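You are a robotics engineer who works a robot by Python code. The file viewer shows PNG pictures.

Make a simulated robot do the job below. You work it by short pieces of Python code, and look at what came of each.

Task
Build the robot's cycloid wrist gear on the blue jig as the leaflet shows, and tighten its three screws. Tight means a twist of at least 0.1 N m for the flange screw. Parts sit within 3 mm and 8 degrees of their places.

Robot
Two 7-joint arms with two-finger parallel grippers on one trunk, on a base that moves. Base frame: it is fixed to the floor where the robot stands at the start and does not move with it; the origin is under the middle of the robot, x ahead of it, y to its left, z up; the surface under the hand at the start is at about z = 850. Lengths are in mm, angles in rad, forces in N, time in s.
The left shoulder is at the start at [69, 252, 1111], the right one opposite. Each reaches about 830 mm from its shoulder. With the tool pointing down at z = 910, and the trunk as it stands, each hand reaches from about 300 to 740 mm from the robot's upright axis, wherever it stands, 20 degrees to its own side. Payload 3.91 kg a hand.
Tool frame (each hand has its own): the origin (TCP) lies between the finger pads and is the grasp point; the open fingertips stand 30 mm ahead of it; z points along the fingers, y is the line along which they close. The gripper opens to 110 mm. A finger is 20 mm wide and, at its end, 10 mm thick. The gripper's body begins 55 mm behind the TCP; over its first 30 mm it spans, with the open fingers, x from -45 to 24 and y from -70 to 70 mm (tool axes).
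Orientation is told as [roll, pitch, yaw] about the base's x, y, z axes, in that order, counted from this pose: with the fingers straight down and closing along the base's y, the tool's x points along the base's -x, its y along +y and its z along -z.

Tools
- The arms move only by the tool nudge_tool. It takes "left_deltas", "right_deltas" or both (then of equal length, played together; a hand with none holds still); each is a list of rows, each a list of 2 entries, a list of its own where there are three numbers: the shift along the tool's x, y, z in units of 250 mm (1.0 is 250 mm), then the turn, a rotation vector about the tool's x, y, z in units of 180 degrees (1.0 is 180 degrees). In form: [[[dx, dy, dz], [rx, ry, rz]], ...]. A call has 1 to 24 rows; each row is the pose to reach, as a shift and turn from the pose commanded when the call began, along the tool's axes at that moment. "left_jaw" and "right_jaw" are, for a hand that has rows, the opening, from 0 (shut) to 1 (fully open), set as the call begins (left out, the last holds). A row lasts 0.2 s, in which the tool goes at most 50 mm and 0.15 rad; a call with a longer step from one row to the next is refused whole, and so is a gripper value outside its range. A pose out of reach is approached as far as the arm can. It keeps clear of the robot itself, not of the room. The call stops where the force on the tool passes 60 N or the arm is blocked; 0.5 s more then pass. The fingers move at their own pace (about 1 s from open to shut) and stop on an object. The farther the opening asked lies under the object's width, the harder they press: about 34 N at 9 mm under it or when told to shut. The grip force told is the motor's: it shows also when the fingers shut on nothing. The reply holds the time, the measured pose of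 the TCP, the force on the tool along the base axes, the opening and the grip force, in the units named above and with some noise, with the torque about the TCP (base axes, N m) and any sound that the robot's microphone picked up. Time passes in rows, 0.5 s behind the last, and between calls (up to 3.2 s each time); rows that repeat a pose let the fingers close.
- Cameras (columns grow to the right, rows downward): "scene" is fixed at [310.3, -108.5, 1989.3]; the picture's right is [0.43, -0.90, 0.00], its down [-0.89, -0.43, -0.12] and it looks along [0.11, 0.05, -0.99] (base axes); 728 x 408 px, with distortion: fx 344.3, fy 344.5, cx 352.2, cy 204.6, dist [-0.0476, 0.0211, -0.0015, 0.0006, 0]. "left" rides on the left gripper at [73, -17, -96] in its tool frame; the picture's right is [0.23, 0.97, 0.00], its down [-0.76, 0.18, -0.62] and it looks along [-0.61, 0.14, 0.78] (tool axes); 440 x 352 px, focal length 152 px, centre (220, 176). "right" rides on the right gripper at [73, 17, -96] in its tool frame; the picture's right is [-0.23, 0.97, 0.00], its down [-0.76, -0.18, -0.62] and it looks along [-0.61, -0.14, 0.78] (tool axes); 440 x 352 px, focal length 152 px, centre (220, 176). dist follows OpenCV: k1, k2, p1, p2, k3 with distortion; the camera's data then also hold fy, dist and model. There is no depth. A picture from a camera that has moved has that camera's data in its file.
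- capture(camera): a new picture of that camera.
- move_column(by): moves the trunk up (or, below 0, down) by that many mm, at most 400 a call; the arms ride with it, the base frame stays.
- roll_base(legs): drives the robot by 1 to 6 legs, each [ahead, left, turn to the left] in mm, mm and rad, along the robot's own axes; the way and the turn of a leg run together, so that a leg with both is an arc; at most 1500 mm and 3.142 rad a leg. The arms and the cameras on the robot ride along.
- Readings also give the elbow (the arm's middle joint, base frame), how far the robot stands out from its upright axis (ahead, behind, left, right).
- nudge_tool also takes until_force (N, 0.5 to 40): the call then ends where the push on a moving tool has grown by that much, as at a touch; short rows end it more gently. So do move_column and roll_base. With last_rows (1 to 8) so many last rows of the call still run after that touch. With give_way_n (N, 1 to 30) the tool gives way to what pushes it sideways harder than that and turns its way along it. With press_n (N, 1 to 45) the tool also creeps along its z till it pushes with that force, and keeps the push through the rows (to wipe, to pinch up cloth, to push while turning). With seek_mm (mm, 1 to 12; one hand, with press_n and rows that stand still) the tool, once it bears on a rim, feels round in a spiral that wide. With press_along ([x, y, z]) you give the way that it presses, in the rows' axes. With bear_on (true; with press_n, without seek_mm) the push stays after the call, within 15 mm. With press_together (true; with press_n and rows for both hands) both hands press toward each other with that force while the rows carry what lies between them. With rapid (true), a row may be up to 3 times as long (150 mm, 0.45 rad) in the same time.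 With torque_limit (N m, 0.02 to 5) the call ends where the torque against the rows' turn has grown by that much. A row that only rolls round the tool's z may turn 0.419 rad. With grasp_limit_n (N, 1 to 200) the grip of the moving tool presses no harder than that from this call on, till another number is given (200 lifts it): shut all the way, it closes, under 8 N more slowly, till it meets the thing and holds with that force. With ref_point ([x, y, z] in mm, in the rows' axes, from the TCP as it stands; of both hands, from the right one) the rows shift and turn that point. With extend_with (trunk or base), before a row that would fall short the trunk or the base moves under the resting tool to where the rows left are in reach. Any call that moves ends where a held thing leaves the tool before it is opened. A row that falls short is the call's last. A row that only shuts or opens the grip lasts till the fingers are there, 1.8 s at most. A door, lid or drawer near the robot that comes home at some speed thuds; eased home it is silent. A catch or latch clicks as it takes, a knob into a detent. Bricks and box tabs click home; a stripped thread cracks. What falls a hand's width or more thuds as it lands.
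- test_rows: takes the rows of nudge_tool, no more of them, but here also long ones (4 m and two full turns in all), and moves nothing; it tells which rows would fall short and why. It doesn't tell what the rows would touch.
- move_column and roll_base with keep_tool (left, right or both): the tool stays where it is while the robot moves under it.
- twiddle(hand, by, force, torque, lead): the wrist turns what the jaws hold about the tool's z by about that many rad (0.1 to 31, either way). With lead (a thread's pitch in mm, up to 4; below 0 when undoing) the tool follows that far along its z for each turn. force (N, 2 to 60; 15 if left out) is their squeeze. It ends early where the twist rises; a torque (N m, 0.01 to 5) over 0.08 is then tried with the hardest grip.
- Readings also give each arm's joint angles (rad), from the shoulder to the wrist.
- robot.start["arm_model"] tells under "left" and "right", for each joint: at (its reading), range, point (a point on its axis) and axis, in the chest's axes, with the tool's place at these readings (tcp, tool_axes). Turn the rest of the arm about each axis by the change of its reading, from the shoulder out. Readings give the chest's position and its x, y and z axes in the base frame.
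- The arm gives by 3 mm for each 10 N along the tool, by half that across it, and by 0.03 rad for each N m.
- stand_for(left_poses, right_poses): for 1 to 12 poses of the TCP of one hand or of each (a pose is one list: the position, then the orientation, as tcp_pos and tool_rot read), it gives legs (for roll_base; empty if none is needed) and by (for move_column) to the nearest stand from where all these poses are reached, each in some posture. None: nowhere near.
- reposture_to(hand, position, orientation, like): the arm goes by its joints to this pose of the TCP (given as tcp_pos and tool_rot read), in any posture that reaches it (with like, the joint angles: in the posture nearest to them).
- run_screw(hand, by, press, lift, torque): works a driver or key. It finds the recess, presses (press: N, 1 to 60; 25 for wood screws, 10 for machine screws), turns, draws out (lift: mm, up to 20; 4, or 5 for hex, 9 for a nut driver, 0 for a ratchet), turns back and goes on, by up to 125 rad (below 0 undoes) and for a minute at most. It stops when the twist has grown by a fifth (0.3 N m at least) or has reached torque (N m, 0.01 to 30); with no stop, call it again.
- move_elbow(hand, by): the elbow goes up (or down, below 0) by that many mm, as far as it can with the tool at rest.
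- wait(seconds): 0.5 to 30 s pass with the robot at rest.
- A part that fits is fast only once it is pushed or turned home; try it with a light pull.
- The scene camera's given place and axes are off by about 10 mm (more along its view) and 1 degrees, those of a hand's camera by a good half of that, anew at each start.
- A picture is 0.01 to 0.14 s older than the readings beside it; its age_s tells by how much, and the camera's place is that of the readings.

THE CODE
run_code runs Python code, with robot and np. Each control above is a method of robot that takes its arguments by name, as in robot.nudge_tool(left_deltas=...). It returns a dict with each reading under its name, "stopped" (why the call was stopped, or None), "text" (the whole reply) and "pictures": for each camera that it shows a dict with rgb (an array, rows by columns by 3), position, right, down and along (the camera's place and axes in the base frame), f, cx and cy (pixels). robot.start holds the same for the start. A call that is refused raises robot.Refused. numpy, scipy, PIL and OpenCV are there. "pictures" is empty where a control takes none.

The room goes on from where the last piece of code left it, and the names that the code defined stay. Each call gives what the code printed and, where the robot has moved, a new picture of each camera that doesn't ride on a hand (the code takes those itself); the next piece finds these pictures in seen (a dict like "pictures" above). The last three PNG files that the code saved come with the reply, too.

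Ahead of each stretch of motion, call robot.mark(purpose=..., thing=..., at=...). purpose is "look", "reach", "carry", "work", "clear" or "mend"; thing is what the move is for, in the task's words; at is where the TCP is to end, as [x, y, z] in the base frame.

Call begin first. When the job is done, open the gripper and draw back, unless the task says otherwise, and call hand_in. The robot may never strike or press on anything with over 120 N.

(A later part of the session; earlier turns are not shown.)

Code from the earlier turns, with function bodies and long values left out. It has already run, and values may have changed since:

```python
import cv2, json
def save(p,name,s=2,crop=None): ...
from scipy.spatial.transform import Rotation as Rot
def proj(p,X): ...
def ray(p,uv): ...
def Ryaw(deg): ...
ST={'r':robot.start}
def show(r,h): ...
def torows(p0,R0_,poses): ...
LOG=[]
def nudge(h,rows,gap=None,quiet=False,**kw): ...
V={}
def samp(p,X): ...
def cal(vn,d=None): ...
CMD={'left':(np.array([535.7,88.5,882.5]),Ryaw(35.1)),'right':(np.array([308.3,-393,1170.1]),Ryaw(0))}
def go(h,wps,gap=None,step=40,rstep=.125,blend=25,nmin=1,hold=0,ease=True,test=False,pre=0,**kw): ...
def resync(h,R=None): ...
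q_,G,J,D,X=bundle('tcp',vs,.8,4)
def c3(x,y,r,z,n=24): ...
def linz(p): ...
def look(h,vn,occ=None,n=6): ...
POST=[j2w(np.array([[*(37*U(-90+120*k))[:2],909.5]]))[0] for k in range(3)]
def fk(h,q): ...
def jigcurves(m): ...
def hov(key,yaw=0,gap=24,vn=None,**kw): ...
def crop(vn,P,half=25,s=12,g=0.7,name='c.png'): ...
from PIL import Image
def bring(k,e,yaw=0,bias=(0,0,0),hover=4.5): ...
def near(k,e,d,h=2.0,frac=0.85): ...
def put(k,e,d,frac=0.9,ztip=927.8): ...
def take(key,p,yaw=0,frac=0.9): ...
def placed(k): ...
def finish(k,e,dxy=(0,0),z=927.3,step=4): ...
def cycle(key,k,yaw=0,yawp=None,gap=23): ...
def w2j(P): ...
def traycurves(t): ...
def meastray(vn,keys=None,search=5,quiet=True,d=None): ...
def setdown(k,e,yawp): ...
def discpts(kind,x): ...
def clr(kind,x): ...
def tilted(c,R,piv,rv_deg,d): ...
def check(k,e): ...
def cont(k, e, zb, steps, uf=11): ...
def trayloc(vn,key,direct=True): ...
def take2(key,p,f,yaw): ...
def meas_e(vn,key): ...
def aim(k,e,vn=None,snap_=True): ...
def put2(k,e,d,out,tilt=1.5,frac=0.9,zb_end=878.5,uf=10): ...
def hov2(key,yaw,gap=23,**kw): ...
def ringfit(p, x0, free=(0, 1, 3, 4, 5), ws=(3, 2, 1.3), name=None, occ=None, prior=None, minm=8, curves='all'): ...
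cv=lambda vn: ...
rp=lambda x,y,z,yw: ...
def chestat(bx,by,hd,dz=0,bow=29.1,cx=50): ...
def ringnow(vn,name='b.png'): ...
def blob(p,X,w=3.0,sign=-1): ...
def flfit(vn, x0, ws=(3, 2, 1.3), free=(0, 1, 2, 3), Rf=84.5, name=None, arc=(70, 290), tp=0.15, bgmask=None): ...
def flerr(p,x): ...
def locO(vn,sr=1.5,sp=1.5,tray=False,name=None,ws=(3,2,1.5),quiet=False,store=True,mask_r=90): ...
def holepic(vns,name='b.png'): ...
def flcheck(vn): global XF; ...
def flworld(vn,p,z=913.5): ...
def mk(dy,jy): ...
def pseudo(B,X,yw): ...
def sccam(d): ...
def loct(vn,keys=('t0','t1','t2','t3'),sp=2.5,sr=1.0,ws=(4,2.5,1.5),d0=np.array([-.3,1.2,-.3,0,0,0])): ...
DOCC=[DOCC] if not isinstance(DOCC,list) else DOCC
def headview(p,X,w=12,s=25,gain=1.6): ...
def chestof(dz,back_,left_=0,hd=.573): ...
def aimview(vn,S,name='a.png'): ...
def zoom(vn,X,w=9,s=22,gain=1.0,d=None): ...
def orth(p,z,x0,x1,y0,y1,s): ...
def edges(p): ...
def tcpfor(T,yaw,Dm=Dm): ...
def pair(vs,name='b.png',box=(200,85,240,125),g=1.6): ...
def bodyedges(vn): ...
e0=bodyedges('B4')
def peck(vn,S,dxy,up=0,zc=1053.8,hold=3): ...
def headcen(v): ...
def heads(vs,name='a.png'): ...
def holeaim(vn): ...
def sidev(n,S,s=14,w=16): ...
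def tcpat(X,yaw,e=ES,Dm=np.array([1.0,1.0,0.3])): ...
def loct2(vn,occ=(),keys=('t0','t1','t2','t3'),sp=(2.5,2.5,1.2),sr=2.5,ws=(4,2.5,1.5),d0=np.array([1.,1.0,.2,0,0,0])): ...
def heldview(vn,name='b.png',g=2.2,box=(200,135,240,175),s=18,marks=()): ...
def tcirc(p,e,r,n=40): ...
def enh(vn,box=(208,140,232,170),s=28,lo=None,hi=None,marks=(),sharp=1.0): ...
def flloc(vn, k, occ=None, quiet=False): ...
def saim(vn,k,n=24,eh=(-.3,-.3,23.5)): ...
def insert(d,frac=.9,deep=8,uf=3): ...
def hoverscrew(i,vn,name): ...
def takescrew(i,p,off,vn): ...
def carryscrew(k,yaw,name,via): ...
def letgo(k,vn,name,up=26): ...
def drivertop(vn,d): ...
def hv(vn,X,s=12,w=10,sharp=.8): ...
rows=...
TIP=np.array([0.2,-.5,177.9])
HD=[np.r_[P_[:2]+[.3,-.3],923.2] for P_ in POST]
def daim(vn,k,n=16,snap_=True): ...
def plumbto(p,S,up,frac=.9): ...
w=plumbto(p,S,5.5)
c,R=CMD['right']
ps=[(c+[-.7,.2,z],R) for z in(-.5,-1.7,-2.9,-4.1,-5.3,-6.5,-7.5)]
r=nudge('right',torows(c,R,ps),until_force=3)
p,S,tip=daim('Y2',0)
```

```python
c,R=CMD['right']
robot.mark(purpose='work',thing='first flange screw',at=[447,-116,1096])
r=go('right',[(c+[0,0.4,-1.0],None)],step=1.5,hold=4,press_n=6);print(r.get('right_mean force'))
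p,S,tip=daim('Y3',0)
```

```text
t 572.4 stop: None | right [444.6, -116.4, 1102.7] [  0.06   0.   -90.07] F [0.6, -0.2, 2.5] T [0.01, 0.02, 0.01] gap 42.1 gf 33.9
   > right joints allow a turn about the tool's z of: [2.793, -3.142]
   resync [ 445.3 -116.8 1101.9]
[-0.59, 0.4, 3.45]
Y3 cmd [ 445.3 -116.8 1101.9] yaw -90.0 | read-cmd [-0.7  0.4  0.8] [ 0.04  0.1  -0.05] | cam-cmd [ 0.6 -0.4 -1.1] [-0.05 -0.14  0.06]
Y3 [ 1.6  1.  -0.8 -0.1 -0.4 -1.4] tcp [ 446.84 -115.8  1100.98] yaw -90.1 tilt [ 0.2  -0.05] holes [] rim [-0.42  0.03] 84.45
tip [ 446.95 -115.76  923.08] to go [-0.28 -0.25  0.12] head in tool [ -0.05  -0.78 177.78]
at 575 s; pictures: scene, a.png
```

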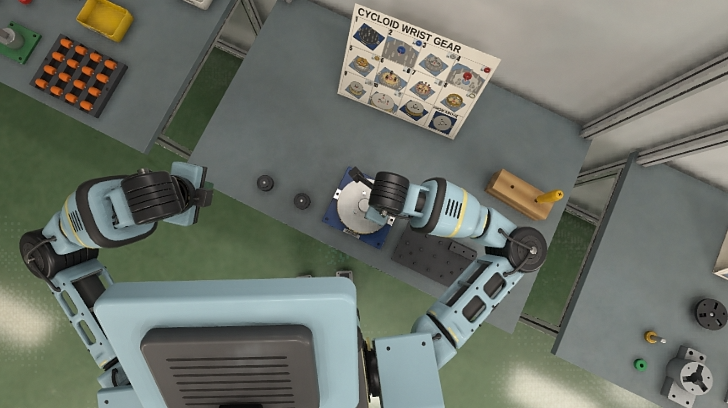

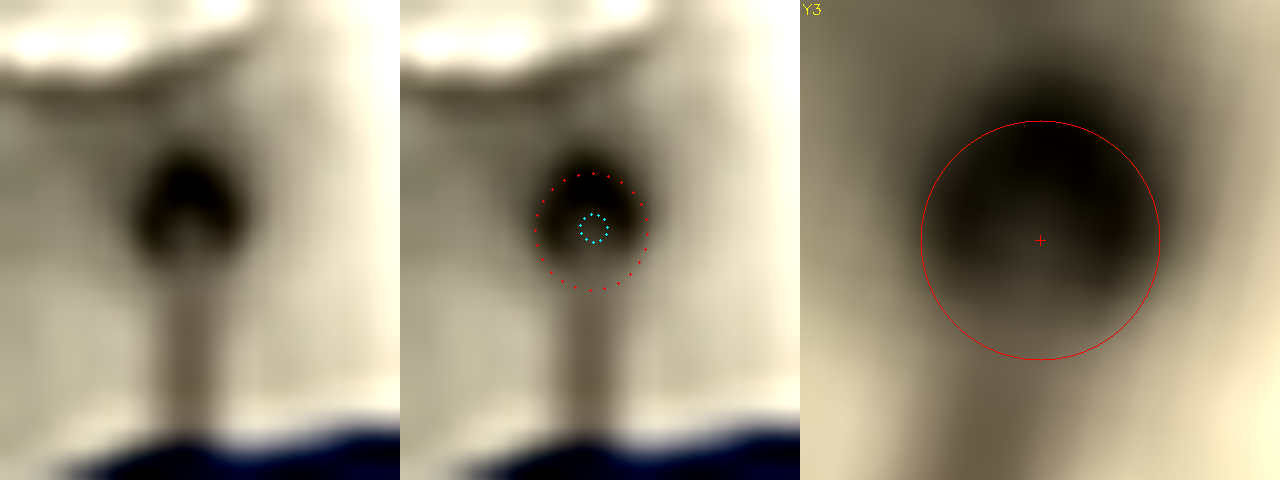

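```python
def drive(n=10,N=14,**kw):
    r=nudge('right',[[[0,0,0],[0,0,0]]]*n,press_n=N,**kw);resync('right');print(r.get('right_mean force'),r['left_tcp_pos']);return r
r=drive(8)
p,S,tip=daim('Y4',0)
```

```text
t 576.9 stop: None | right [445.0, -114.2, 1100.2] [  0.17  -0.11 -90.07] F [0.0, -0.4, 8.7] T [-0.1, 0.02, 0.0] gap 42.1 gf 34.0
   > right joints allow a turn about the tool's z of: [2.793, -3.142]
[-0.16, -0.34, 8.63] [282.5, 236.0, 1258.6]
Y4 cmd [ 444.9 -116.3 1100.4] yaw -90.0 | read-cmd [ 0.1  2.1 -0.2] [ 0.09  0.03 -0.03] | cam-cmd [ 0.6 -0.9 -2.3] [-0.06 -0.08  0.09]
Y4 [ 1.6  0.3 -1.3 -0.1 -0.3 -1.7] tcp [ 446.88 -115.4  1097.9 ] yaw -90.1 tilt [ 0.25 -0.19] holes [] rim [-0.27 -0.2 ] 84.66
tip [ 447.14 -115.81  920.  ] to go [-0.38 -0.35  3.2 ] head in tool [ -0.16  -0.87 174.7 ]
at 579 s; pictures: scene, a.png
```

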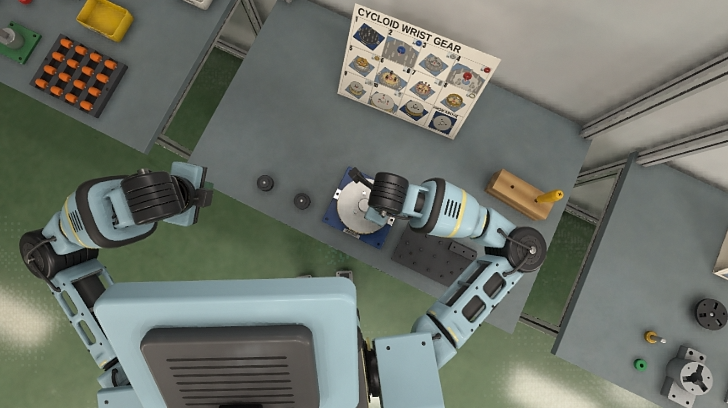

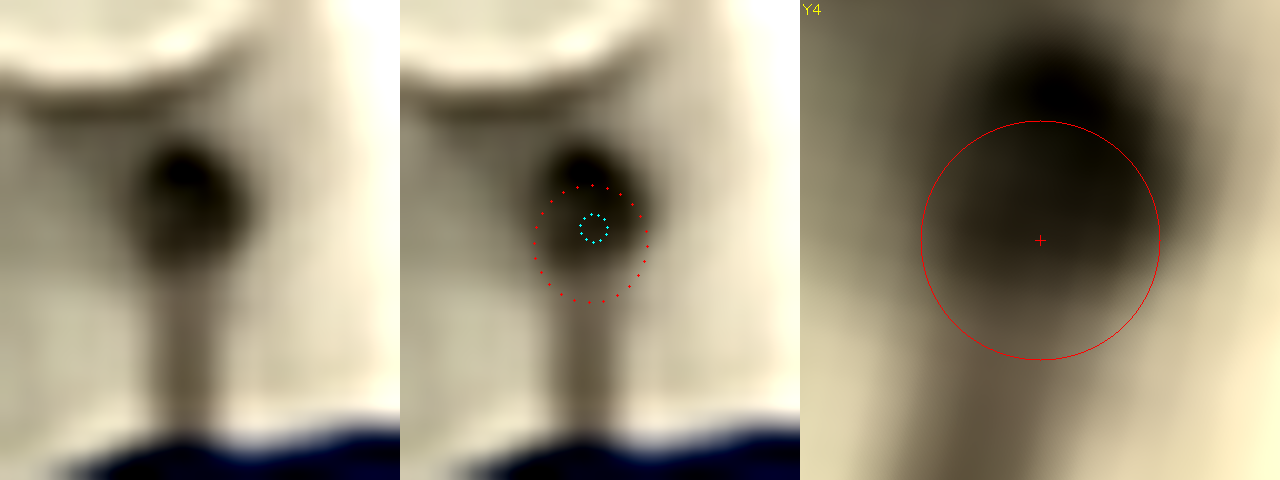

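```python
r=drive(16)
print(r['text'][-600:])
p,S,tip=daim('Y5',0)
```

```text
t 583.2 stop: None | right [443.7, -114.5, 1094.9] [  0.29   0.06 -89.21] F [0.6, -0.1, 9.1] T [-0.04, -0.02, 0.53] gap 42.1 gf 33.6
   > right joints allow a turn about the tool's z of: [2.793, -3.142]
[0.04, -0.27, 9.96] [282.7, 236.0, 1258.8]
1, -1.557]
right_force: [0.6, -0.1, 9.1]
right_mean force: [0.04, -0.27, 9.96]
right_wrist_torque: [-0.04, -0.02, 0.53]
right_finger_gap: 42.1
right_gripper_force: 33.6
right_joint angles: [1.398, 1.04, -1.164, 2.241, -1.588, 1.785, 0.162]
right_elbow: [465.9, -414.1, 1218.5]
right joints allow a turn about the tool's z of: [2.793, -3.142]
trunk travel left (down, up): [-517.0, -2.0]
robot x, y, heading: [20.0, -78.2, 0.573]
stands out: [437.0, 280.0, 466.0, 595.0]
chest position: [6.1, -88.6, 1264.8]
chest axes: [[0.8347, 0.5402, -0.1068], [-0.5433, 0.8395, -0.0002], [0.0896, 0.0582, 0.9943]]
Y5 cmd [ 445.2 -116.7 1095.5] yaw -89.3 | read-cmd [-1.5  2.2 -0.6] [-0.01  0.05  0.13] | cam-cmd [ 0.2 -1.2 -1.3] [ 0.18 -0.01 -0.16]
Y5 [ 1.9  1.3 -0.3  0.1 -0.3 -3.7] tcp [ 446.46 -114.84 1094.27] yaw -89.6 tilt [0.34 0.16] holes [] rim [-0.23  0.01] 84.6
tip [ 447.01 -114.15  916.37] to go [-0.22 -1.87  6.83] head in tool [ -1.65  -0.7  171.06]
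at 586 s; pictures: scene, a.png
```

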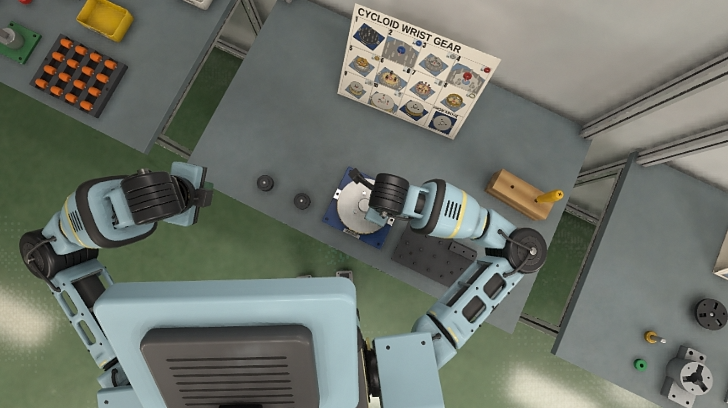

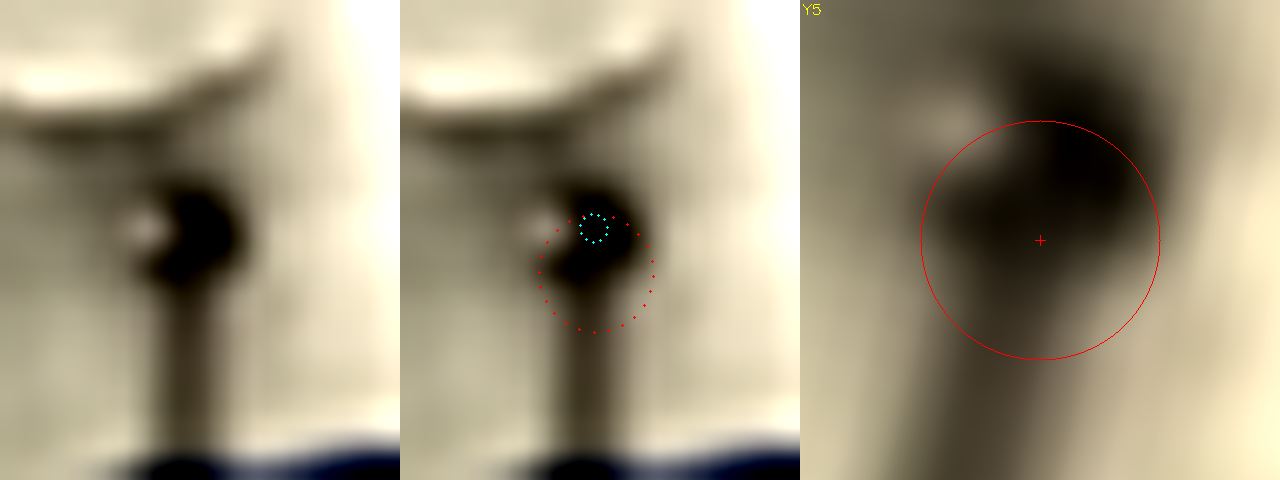

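```python
print((bodyedges('Y5')-e0).round(2),(bodyedges('Y3')-e0).round(2))
r=robot.wait(seconds=0.5);ST['r']=r;LOG.append(r);show(r,'right')
resync('right');c,R=CMD['right']
robot.mark(purpose='clear',thing='first flange screw',at=[446,-115,1120])
ps=[(c+[0,0,z],R) for z in(3,7,14,24,29)]
r=nudge('right',torows(c,R,ps));CMD['right']=ps[-1]
look('right','Y6',n=16);p,H=flloc('Y6',0,occ=DOCC);print((bodyedges('Y6')-e0).round(2))
save(V['Y6'],'b.png',10,(185,55,255,135))
```

```text
[-2.13  0.15  0.11 -0.09 -0.02 -0.11 -0.12 -0.07] [-1.29 -0.84 -1.3  -1.43 -0.31 -0.08 -0.02 -0.02]
t 588.2 stop: None | right [444.3, -115.5, 1092.2] [  0.29   0.52 -89.15] F [-0.4, 1.3, 2.4] T [0.22, 0.0, 0.48] gap 42.1 gf 34.2
t 590.4 stop: None | right [447.2, -116.3, 1117.2] [  0.17  -0.11 -89.78] F [0.1, -0.2, -3.8] T [0.01, 0.0, 0.01] gap 42.1 gf 34.1
   > right joints allow a turn about the tool's z of: [2.793, -3.142]
Y6 cmd [ 445.2 -116.8 1121.4] yaw -89.2 | read-cmd [ 2.   0.5 -4.2] [-0.57  0.11 -0.63] | cam-cmd [ 3.1 -2.  -2.9] [-0.51 -0.08 -0.56]
Y6 [ 0.2  2.  -0.4  0.   0.1 -1.7] tcp [ 447.94 -115.58 1117.44] yaw -89.9 tilt [ 0.26 -0.09] holes [] rim [-0.46  0.15] 84.46
[-1.9   0.5   1.03  0.94 -0.   -0.16 -0.19 -0.13]
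at 590 s; pictures: scene, b.png
```

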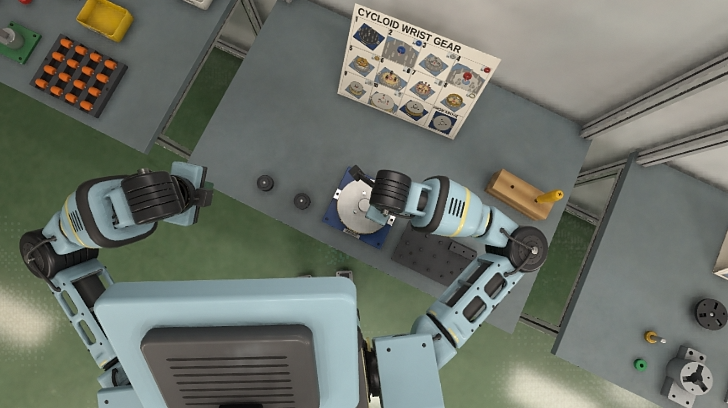

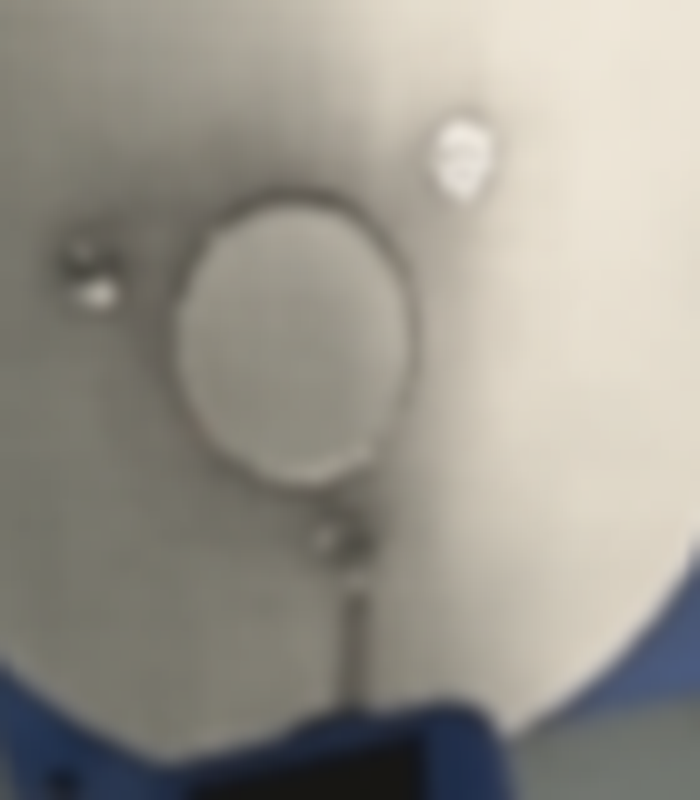

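```python
pc=cal('Y6',np.zeros(6))
def tl(uv,x):   # intersect a pixel ray with the plane x_tool=x
    o=(pc['position']-pc['tcp'])@pc['R'];d=ray(pc,np.array(uv,float))@pc['R'];return o+d*(x-o[0])/d[0]
for vn in('B4','T3','B11','Y3','Y5','Y6'):
    e=bodyedges(vn);x=20.5+(0 if vn in('B4','T3') else .6)
    print(vn,[round(tl((u,v),x)[2],2) for u,v in((222,e[1]),(208,e[2]),(222,e[3]))])
TIP=np.array([0.1,-.6,173.6])
c,R=CMD['right'];w=plumbto(p,HD[1],7,frac=1)
robot.mark(purpose='reach',thing='second flange screw',at=[479,-60,1104])
r=go('right',[(np.r_[w[0][:2]*.9+c[:2]*.1,c[2]-1],w[1]),w],step=18,blend=6)
p,S,tip=daim('Y7',1)
```

```text
B4 [np.float64(53.52), np.float64(-10.46), np.float64(-10.6)]
T3 [np.float64(54.41), np.float64(-9.9), np.float64(-9.76)]
B11 [np.float64(54.21), np.float64(-9.54), np.float64(-9.64)]
Y3 [np.float64(54.28), np.float64(-9.65), np.float64(-9.65)]
Y5 [np.float64(51.56), np.float64(-11.53), np.float64(-11.4)]
Y6 [np.float64(50.62), np.float64(-12.73), np.float64(-12.72)]
t 591.9 stop: None | right [479.0, -61.9, 1105.1] [  0.17  -0.11 -89.78] F [0.8, 1.1, -2.7] T [-0.02, -0.04, 0.03] gap 42.1 gf 33.9
   > right joints allow a turn about the tool's z of: [2.793, -2.967]
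Y7 cmd [ 476.8  -61.9 1107.8] yaw -89.2 | read-cmd [ 2.2 -0.  -2.7] [-0.65 -0.15 -0.62] | cam-cmd [ 3.8 -2.3 -3.9] [-0.64 -0.18 -0.56]
Y7 [ 0.5  1.7 -1.1  0.2  0.1 -0.4] tcp [ 480.28  -61.32 1103.41] yaw -89.8 tilt [ 0.18 -0.09] holes [] rim [-0.48  0.24] 84.11
tip [480.24 -61.51 929.8 ] to go [-1.52  1.09 -6.6 ] head in tool [  1.21  -2.14 180.2 ]
at 592 s; pictures: scene, a.png
```

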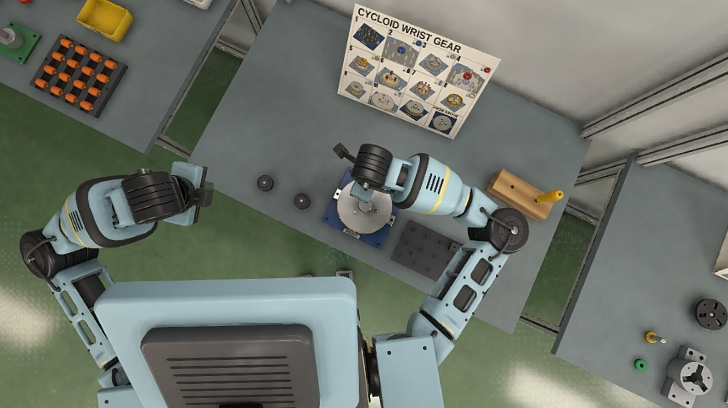

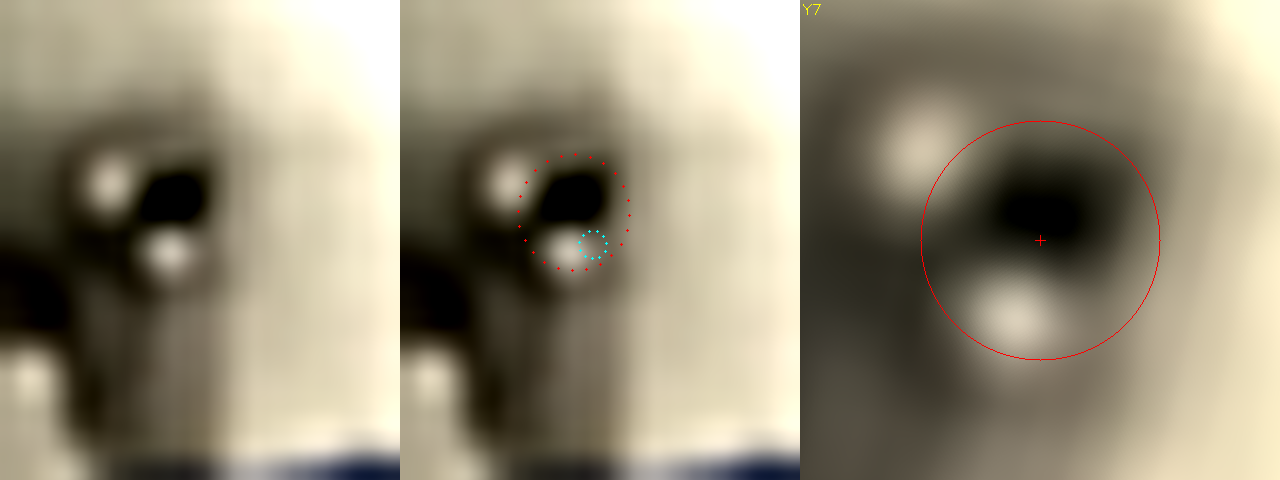

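```python
TIP=np.array([-0.15,-.6,174.9]);tip=p['tcp']+p['R']@TIP;d=S-tip;print(d)
c,R=CMD['right']
r=go('right',[(c+[d[0]*.85,d[1]*.85,d[2]+3.5],None)],nmin=2)
p,S,tip=daim('Y8',1)
```

```text
[-1.52374569  1.34595489 -5.30486957]
t 592.6 stop: None | right [477.1, -60.0, 1103.6] [  0.17  -0.11 -89.78] F [0.0, 0.4, -3.6] T [-0.04, 0.01, 0.0] gap 42.1 gf 33.9
   > right joints allow a turn about the tool's z of: [2.793, -2.967]
Y8 cmd [ 475.6  -60.7 1106. ] yaw -89.2 | read-cmd [ 1.5  0.7 -2.4] [-0.65 -0.15 -0.62] | cam-cmd [ 2.6 -1.4 -2.8] [-0.58 -0.19 -0.55]
Y8 [ 1.3  1.8 -2.5  0.3 -0.1 -1.1] tcp [ 478.9   -59.29 1100.88] yaw -89.8 tilt [ 0.2  -0.06] holes [] rim [-0.56  0.08] 84.28
tip [478.91 -59.63 925.97] to go [-0.23 -0.88 -2.77] head in tool [ -1.02  -0.84 177.67]
at 593 s; pictures: scene, a.png
```

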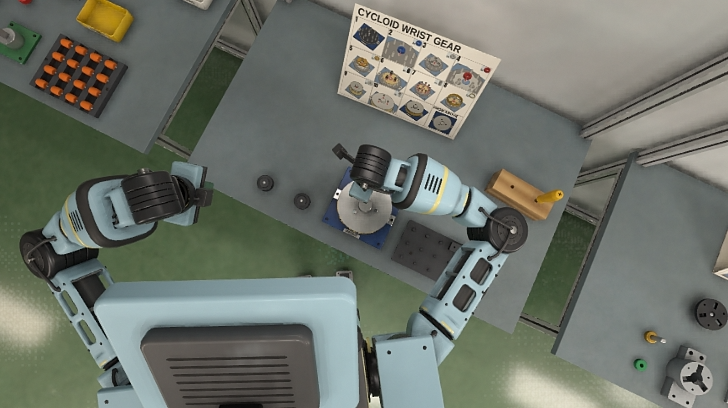

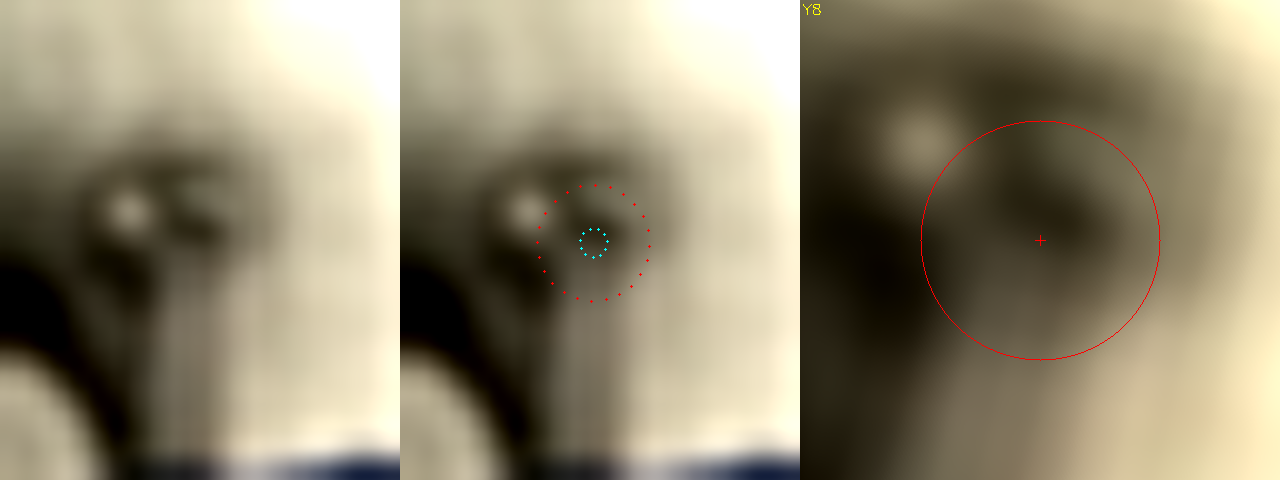

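```python
c,R=CMD['right']
robot.mark(purpose='work',thing='second flange screw',at=[479,-60,1092])
r=go('right',[(c+[-.1,-.5,-0.7],None)],step=1.5,hold=4,press_n=6);print(r.get('right_mean force'))
p,S,tip=daim('Y9',1)
```

```text
t 594.0 stop: None | right [477.1, -59.9, 1098.8] [ -0.06   0.23 -89.84] F [-0.3, 0.3, 1.6] T [0.19, 0.04, -0.02] gap 42.1 gf 34.4
   > right joints allow a turn about the tool's z of: [2.793, -2.967]
   resync [ 477.7  -60.7 1097.9]
[-0.38, 0.28, 4.3]
Y9 cmd [ 477.7  -60.7 1097.9] yaw -89.8 | read-cmd [-0.6  0.8  0.9] [-0.04  0.06 -0.02] | cam-cmd [ 0.5 -0.9 -1.1] [ 0.05 -0.12 -0.01]
Y9 [ 1.4  1.2 -2.6  0.2 -0.2 -0. ] tcp [ 479.1   -59.52 1095.17] yaw -89.8 tilt [0.04 0.29] holes [] rim [-0.46  0.41] 84.16
tip [478.64 -58.79 920.27] to go [ 0.1  -1.52  2.93] head in tool [ -1.65  -0.5  171.96]
at 596 s; pictures: scene, a.png
```

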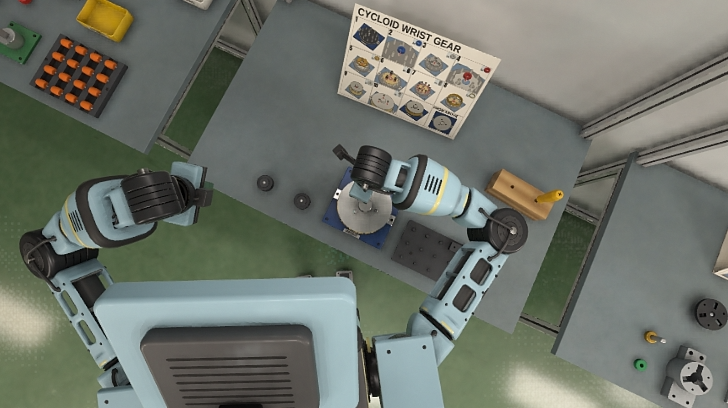

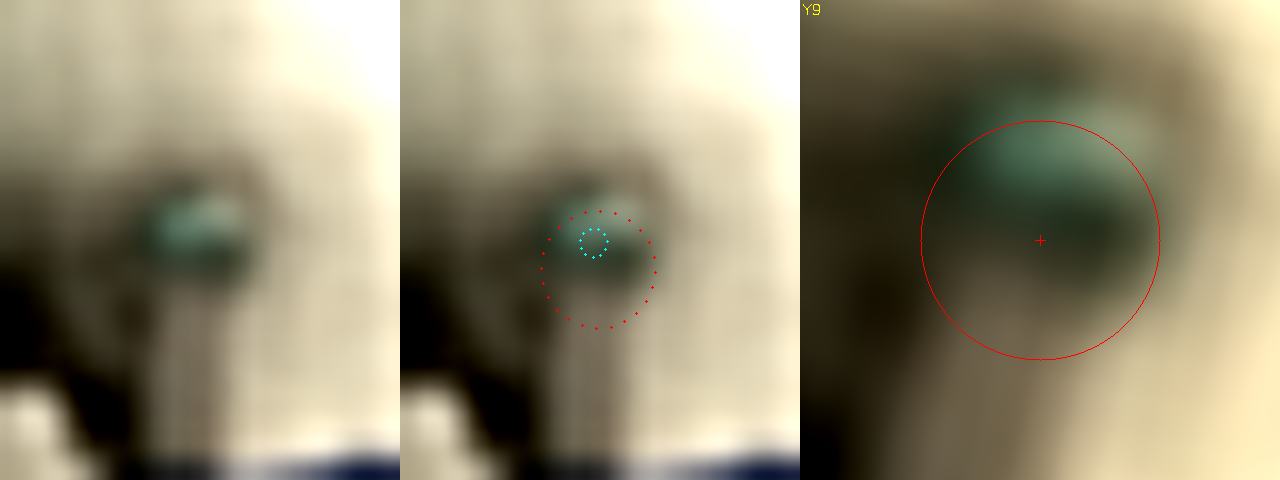

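```python
def drive2(dxy=(0,0),n=24,N=14):
    c,R=CMD['right'];sh=R.T@np.r_[dxy,0]/250
    rows=[[list(sh*min(1,(i+1)/2)),[0,0,.06*(i+1)/180]] for i in range(n)]
    try: r=nudge('right',rows,press_n=N,torque_limit=.3)
    except robot.Refused as e:
        print('refused',e);r=nudge('right',rows,press_n=N)
    resync('right');print(r.get('right_mean force'));return r
def liftoff(name,up=26):
    resync('right');c,R=CMD['right']
    robot.mark(purpose='clear',thing=name,at=(c+[0,0,up]).round().tolist())
    ps=[(c+[0,0,z],R) for z in(3.5,8,15,up-3,up)]
    r=nudge('right',torows(c,R,ps));CMD['right']=ps[-1];return r
r=drive2((0,.7))
look('right','Y10',n=4)
if r['right_wrist_torque'][2]>.25:
    r=liftoff('second flange screw',up=29)
    look('right','Y11',n=16);p,H=flloc('Y11',1,occ=DOCC);save(V['Y11'],'b.png',10,(175,75,255,145))
for vn in ('Y9','Y10','Y11'):
    if vn in V:
        e=bodyedges(vn);print(vn,[round(float(tl((u,v),21.1)[2]),2) for u,v in((222,e[1]),(208,e[2]),(222,e[3]))])
p_,H=flloc('Y10',1,occ=DOCC)
```

```text
t 599.9 stop: stopped in row 18 (right hand): the torque grew by the amount asked; the commanded pose is now the measured one | right [476.3, -59.3, 1092.2] [  0.17   0.17 -90.13] F [1.1, 0.0, -3.4] T [0.06, -0.01, 0.03] gap 42.1 gf 34.1
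   > right joints allow a turn about the tool's z of: [2.793, -3.142]
   > stopped in row 18 (right hand): the torque grew by the amount asked; the commanded pose is now the measured one
None
Y10 cmd [ 477.3  -60.3 1092.4] yaw -90.1 | read-cmd [-1.   1.  -0.2] [ 0.05  0.07 -0.04] | cam-cmd [ 1.  -1.   0.2] [-0.05 -0.07  0.04]
Y9 [50.08, -12.65, -12.75]
Y10 [50.39, -12.69, -12.83]
Y10 [ 1.1  1.4 -1.7  0.2 -0.1 -0.4] tcp [ 478.44  -58.96 1090.7 ] yaw -90.1 tilt [0.24 0.14] holes [] rim [-0.51  0.32] 84.1
at 600 s; pictures: scene
```

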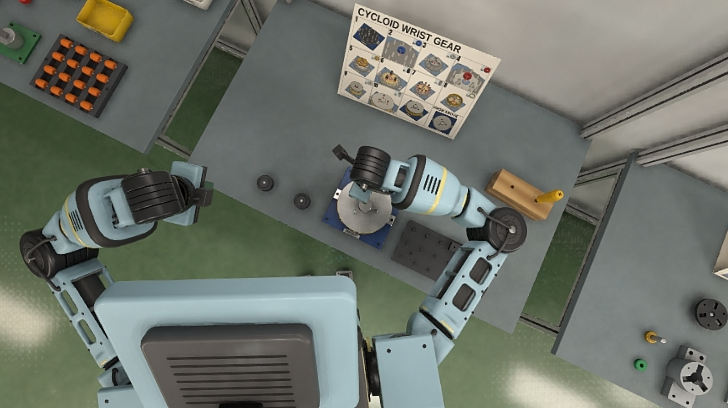

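```python
TIP=np.array([-1.0,-.6,174.6])
resync('right');c,R=CMD['right']
Dm=np.array([1.2,1.4,-1.0]);tgt=HD[2]+[0,0,7]-Ryaw(-90)@TIP-Dm
robot.mark(purpose='clear',thing='second flange screw',at=(c+[0,0,26]).round().tolist())
ps=[(c+[0,0,z],R) for z in(2,7,16,25)]
r=nudge('right',torows(c,R,ps));CMD['right']=ps[-1]
look('right','Y11',n=16);p,H=flloc('Y11',1,occ=DOCC);save(V['Y11'],'b.png',10,(175,75,255,145))
robot.mark(purpose='reach',thing='third flange screw',at=tgt.round().tolist())
c,R=CMD['right']
r=go('right',[(np.r_[tgt[:2]*.88+c[:2]*.12,1119],-90),(tgt,-90)],step=22,blend=6)
p,S,tip=daim('Y12',2)
```

```text
t 601.9 stop: None | right [478.3, -59.5, 1123.1] [  0.74   0.29 -90.24] F [-0.2, 0.2, -3.2] T [0.01, 0.0, -0.03] gap 42.1 gf 34.0
   > right joints allow a turn about the tool's z of: [2.793, -3.142]
Y11 cmd [ 477.3  -60.3 1117.4] yaw -90.1 | read-cmd [1.  0.8 5.7] [ 0.16 -0.51 -0.16] | cam-cmd [ 1.6 -2.   6.3] [ 0.19 -0.59 -0.13]
Y11 [ 1.6  1.9 -1.7  0.3 -0.2 -0.3] tcp [ 480.26  -58.98 1121.7 ] yaw -90.2 tilt [0.8  0.32] holes [] rim [-0.68  0.23] 84.12
t 603.6 stop: None | right [413.4, -58.9, 1110.3] [  0.74   0.29 -90.24] F [-0.6, 0.4, -3.3] T [0.01, -0.06, -0.01] gap 42.1 gf 34.1
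   > right joints allow a turn about the tool's z of: [2.618, -3.316]
Y12 cmd [ 414.3  -60.9 1105.8] yaw -90.0 | read-cmd [-0.9  2.   4.5] [ 0.28 -0.75 -0.24] | cam-cmd [-0.5 -1.2  5.1] [ 0.28 -0.78 -0.11]
Y12 [ 2.2  2.  -0.8 -0.1 -0.4  1. ] tcp [ 415.81  -58.54 1109.8 ] yaw -90.1 tilt [0.79 0.28] holes [] rim [-0.8   0.11] 84.77
tip [417.6 -58.7 935.2] to go [ -3.15  -1.74 -12.  ] head in tool [ -2.8   -3.91 186.55]
at 604 s; pictures: scene, b.png, a.png
```

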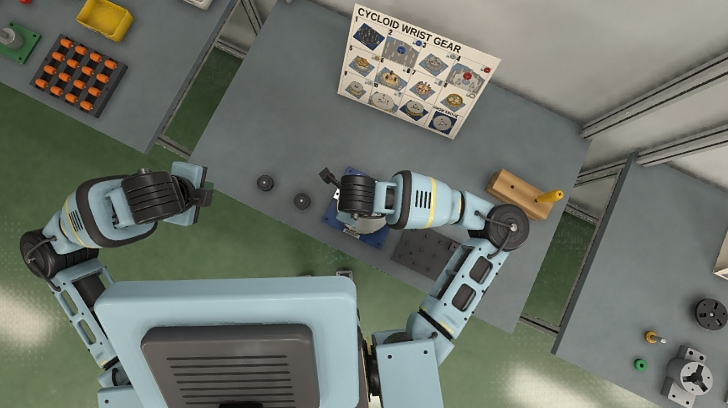

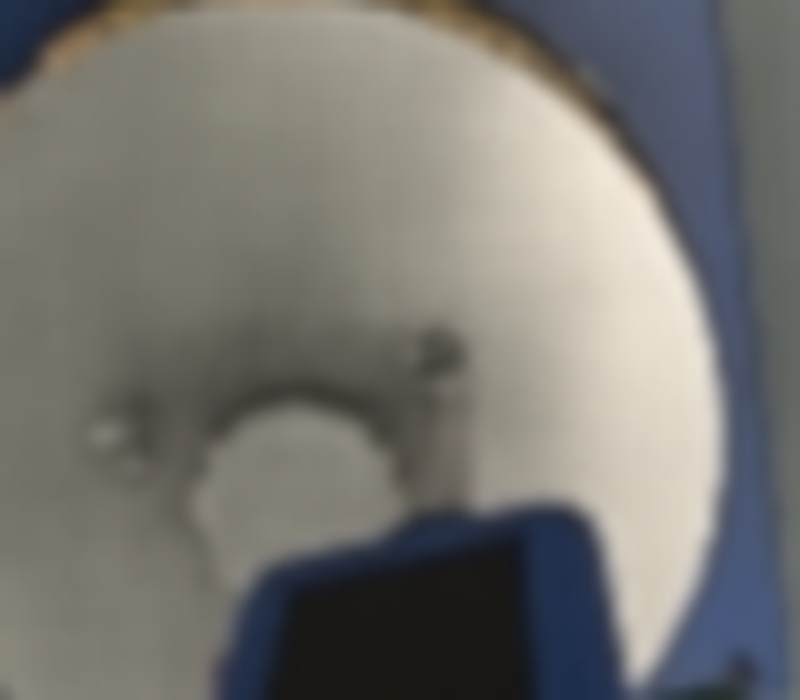

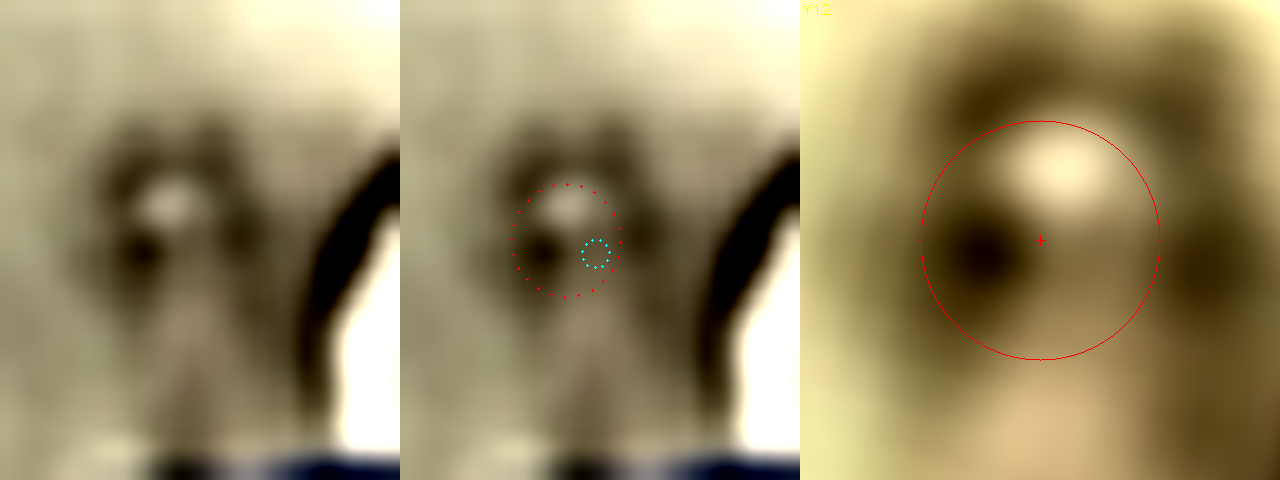

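```python
w=plumbto(p,S,4.5);print(w[0]-CMD['right'][0])
r=go('right',[w],step=4,until_force=3)
p,S,tip=daim('Y13',2)
```

```text
[-0.68259102 -0.80724518 -7.49647901]
t 604.7 stop: None | right [413.4, -59.8, 1105.5] [ -0.23  -0.11 -90.18] F [0.0, 0.0, -3.0] T [0.03, -0.03, -0.02] gap 42.1 gf 34.0
   > right joints allow a turn about the tool's z of: [2.618, -3.316]
   resync [ 414.3  -61.9 1104.9]
Y13 cmd [ 414.3  -61.9 1104.9] yaw -90.2 | read-cmd [-0.9  2.1  0.6] [ 0.03  0.07 -0.01] | cam-cmd [ 0.9 -2.1 -0.6] [-0.03 -0.07  0.01]
Y13 [ 2.5  2.4  0.   0.1 -0.6  0.3] tcp [ 416.84  -59.46 1104.97] yaw -90.2 tilt [-0.13 -0.14] holes [] rim [-0.1   0.19] 84.55
tip [415.85 -60.88 930.37] to go [-0.98  0.49 -7.17] head in tool [ -0.49  -1.57 181.77]
at 605 s; pictures: scene, a.png
```

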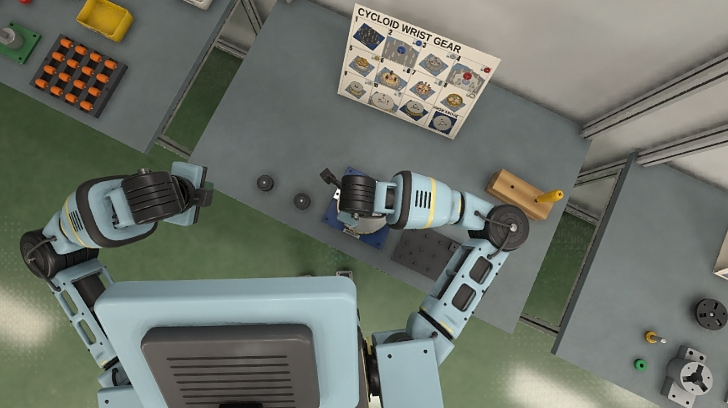

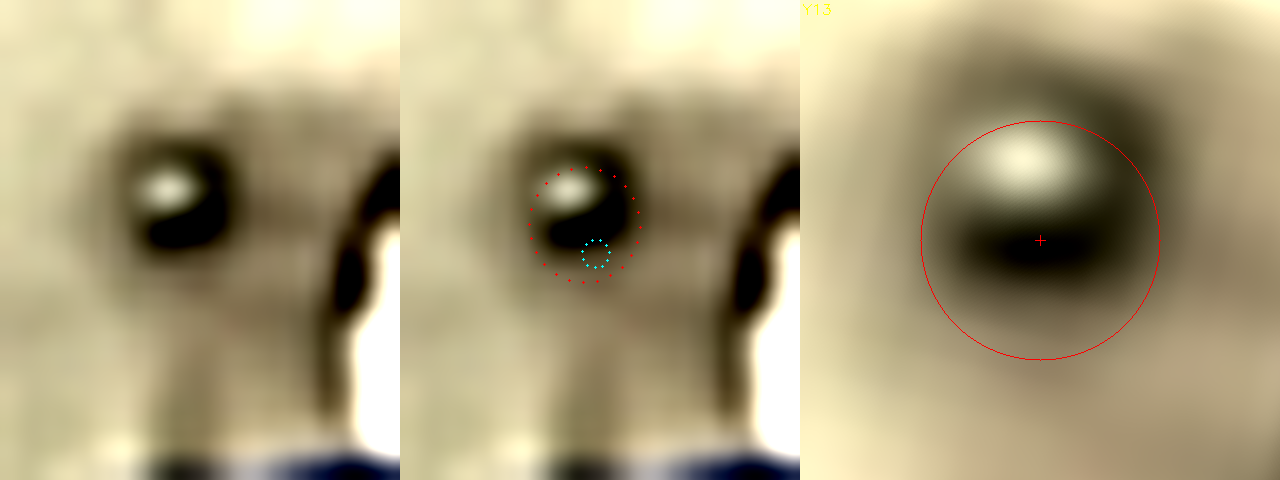

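```python
c,R=CMD['right']
r=go('right',[(c+[-.85,.45,-4.2],None)],nmin=3)
p,S,tip=daim('Y14',2)
```

```text
t 605.3 stop: None | right [411.7, -59.7, 1100.8] [ -0.23  -0.11 -90.18] F [0.2, 0.2, -3.3] T [0.01, 0.0, 0.0] gap 42.1 gf 34.3
   > right joints allow a turn about the tool's z of: [2.618, -3.316]
Y14 cmd [ 413.5  -61.4 1100.7] yaw -90.2 | read-cmd [-1.8  1.7  0.1] [ 0.03  0.07 -0.01] | cam-cmd [-0.5 -1.4  0.3] [-0.    0.01  0.04]
Y14 [ 2.2  1.7  0.2 -0.  -0.5 -0.7] tcp [ 414.53  -59.53 1101.1 ] yaw -90.2 tilt [-0.17 -0.13] holes [] rim [-0.58  0.23] 84.62
tip [413.39 -60.93 926.51] to go [ 1.19  0.56 -3.31] head in tool [ -0.43   0.6  177.9 ]
at 605 s; pictures: scene, a.png
```

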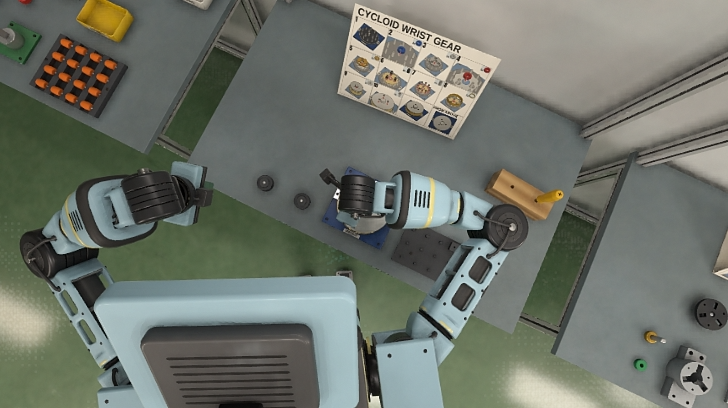

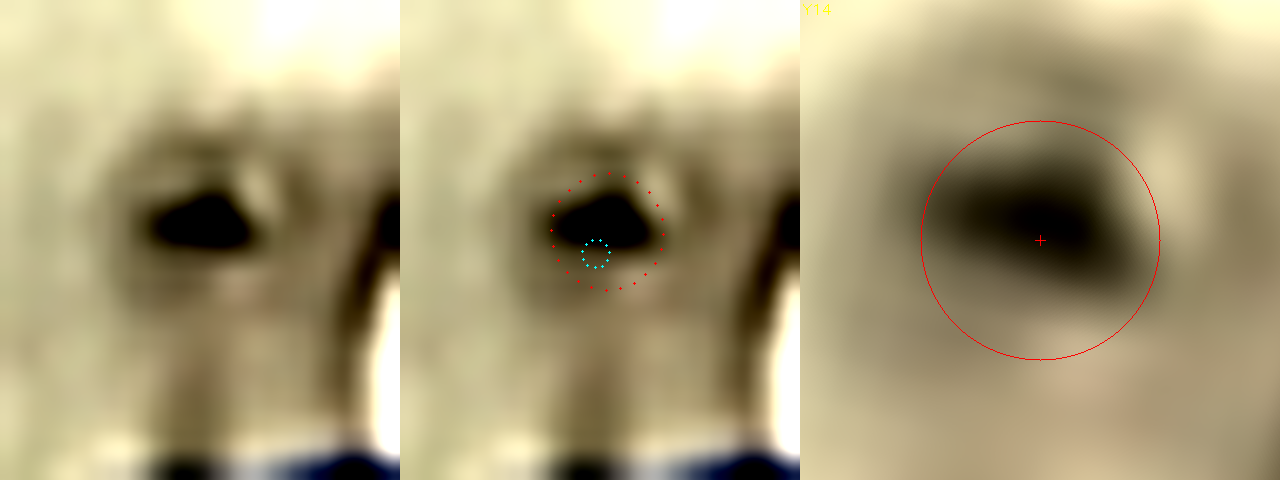

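```python
c,R=CMD['right']
robot.mark(purpose='work',thing='third flange screw',at=[415,-60,1092])
r=go('right',[(c+[.85,.4,-0.3],None)],step=1.5,hold=4,press_n=5);print(r.get('right_mean force'))
p,S,tip=daim('Y15',2)
```

```text
t 606.7 stop: None | right [412.8, -60.2, 1099.6] [ -0.34   0.06 -90.24] F [0.7, 1.3, -0.1] T [0.06, 0.05, 0.0] gap 42.1 gf 34.1
   > right joints allow a turn about the tool's z of: [2.618, -3.316]
   resync [ 412.9  -60.9 1099.8]
[-0.09, 0.33, 2.9]
Y15 cmd [ 412.9  -60.9 1099.8] yaw -90.2 | read-cmd [-0.1  0.7 -0.2] [-0.01  0.01 -0.02] | cam-cmd [ 0.1 -0.7  0.2] [ 0.01 -0.01  0.02]
Y15 [ 1.9  2.7 -1.1  0.2 -0.3  0.5] tcp [ 414.79  -58.22 1098.74] yaw -90.2 tilt [-0.32  0.08] holes [] rim [-0.68  0.29] 84.63
tip [413.23 -58.99 924.15] to go [ 1.29 -1.34 -0.95] head in tool [ -2.34   0.7  175.54]
at 607 s; pictures: scene, a.png
```

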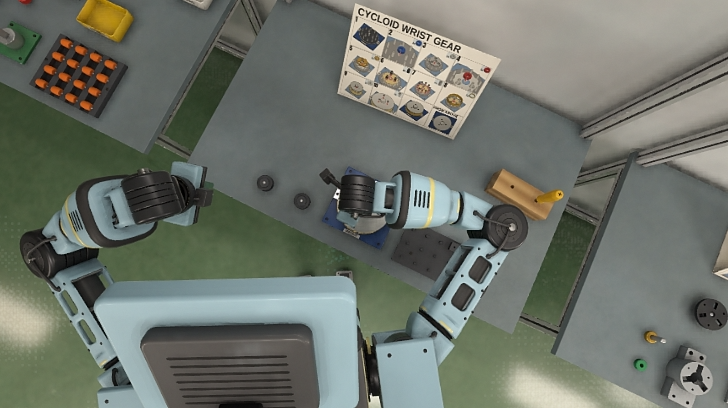

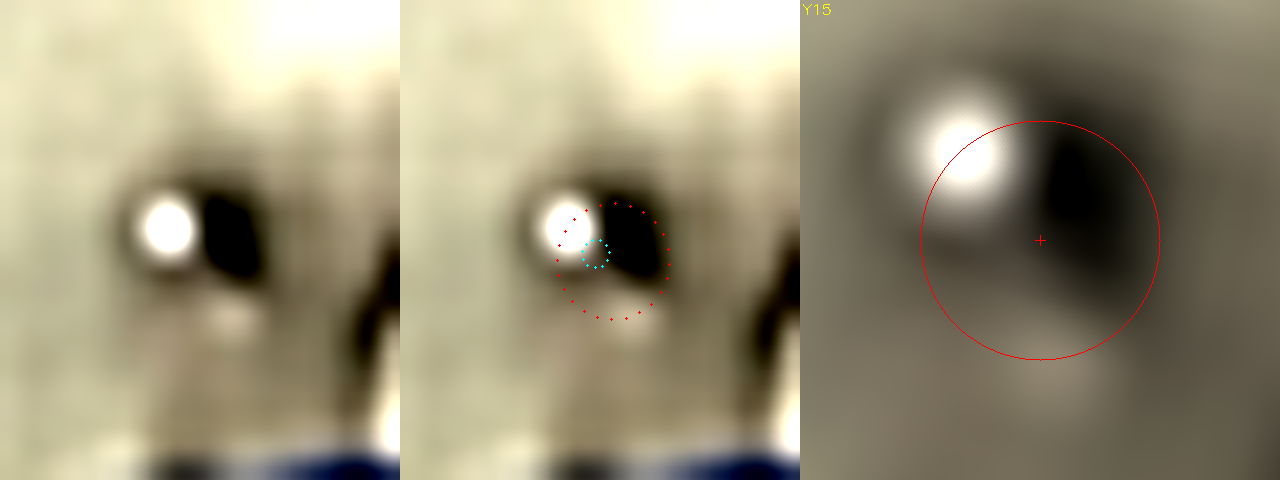

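```python
c,R=CMD['right']
robot.mark(purpose='mend',thing='third flange screw',at=[416,-59,1101])
ps=[(c+[0,0,2],R),(c+[.7,-.4,3.2],R)]
r=nudge('right',torows(c,R,ps));CMD['right']=ps[-1]
p,S,tip=daim('Y16',2,n=24)
```

```text
t 607.6 stop: None | right [414.2, -60.6, 1100.6] [ -0.23  -0.11 -90.18] F [0.0, 1.0, -3.0] T [-0.02, -0.03, -0.01] gap 42.1 gf 33.4
   > right joints allow a turn about the tool's z of: [2.618, -3.316]
Y16 cmd [ 413.6  -61.3 1103. ] yaw -90.2 | read-cmd [ 0.6  0.7 -2.4] [-0.18 -0.1   0.04] | cam-cmd [ 0.9 -0.7 -0.9] [-0.22 -0.21 -0.02]
Y16 [ 1.8  1.7 -0.8  0.  -0.2  1. ] tcp [ 416.1   -59.56 1100.54] yaw -90.2 tilt [-0.16 -0.14] holes [] rim [-0.47  0.12] 84.54
tip [415.01 -60.98 925.94] to go [-0.37  0.54 -2.74] head in tool [ -0.45  -0.96 177.34]
at 608 s; pictures: scene, a.png
```

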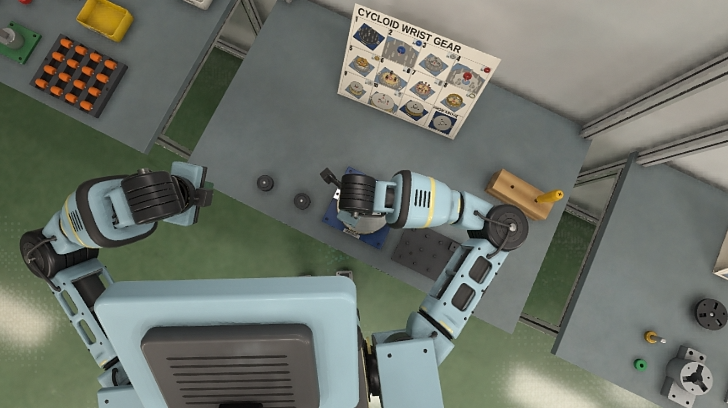

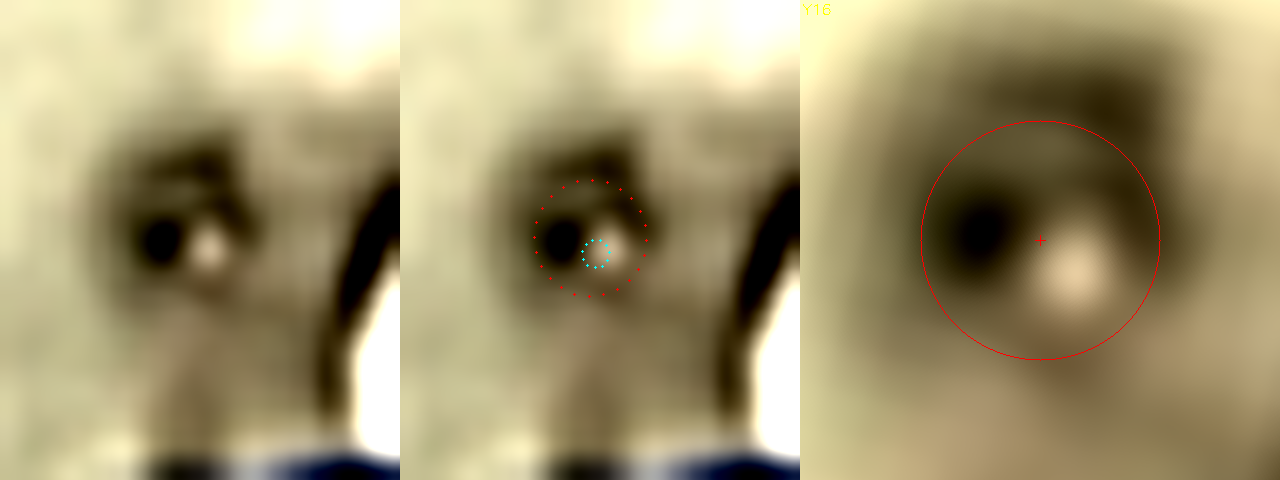

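```python
robot.mark(purpose='work',thing='third flange screw',at=[416,-59,1092])
c,R=CMD['right']
r=go('right',[(c+[-.2,.1,-0.3],None)],step=1.5,hold=4,press_n=6);print(r.get('right_mean force'))
p,S,tip=daim('Y17',2,n=24)
```

```text
t 608.8 stop: None | right [414.2, -59.6, 1099.0] [ -0.23   0.23 -90.07] F [-0.8, -0.3, 3.6] T [0.11, 0.01, 0.01] gap 42.1 gf 33.9
   > right joints allow a turn about the tool's z of: [2.618, -3.316]
   resync [ 414.6  -61.1 1098.7]
[-0.23, 1.21, 1.31]
Y17 cmd [ 414.6  -61.1 1098.7] yaw -90.1 | read-cmd [-0.4  1.5  0.3] [0.01 0.04 0.06] | cam-cmd [ 0.4 -1.5 -0.3] [-0.01 -0.04 -0.06]
Y17 [ 1.4  2.2 -1.1  0.1 -0.2 -1.2] tcp [ 415.95  -58.93 1097.6 ] yaw -90.2 tilt [-0.18  0.23] holes [] rim [-0.42  0.41] 84.39
tip [414.8  -59.23 923.  ] to go [-0.12 -1.03  0.2 ] head in tool [ -2.03  -0.72 174.39]
at 609 s; pictures: scene, a.png
```

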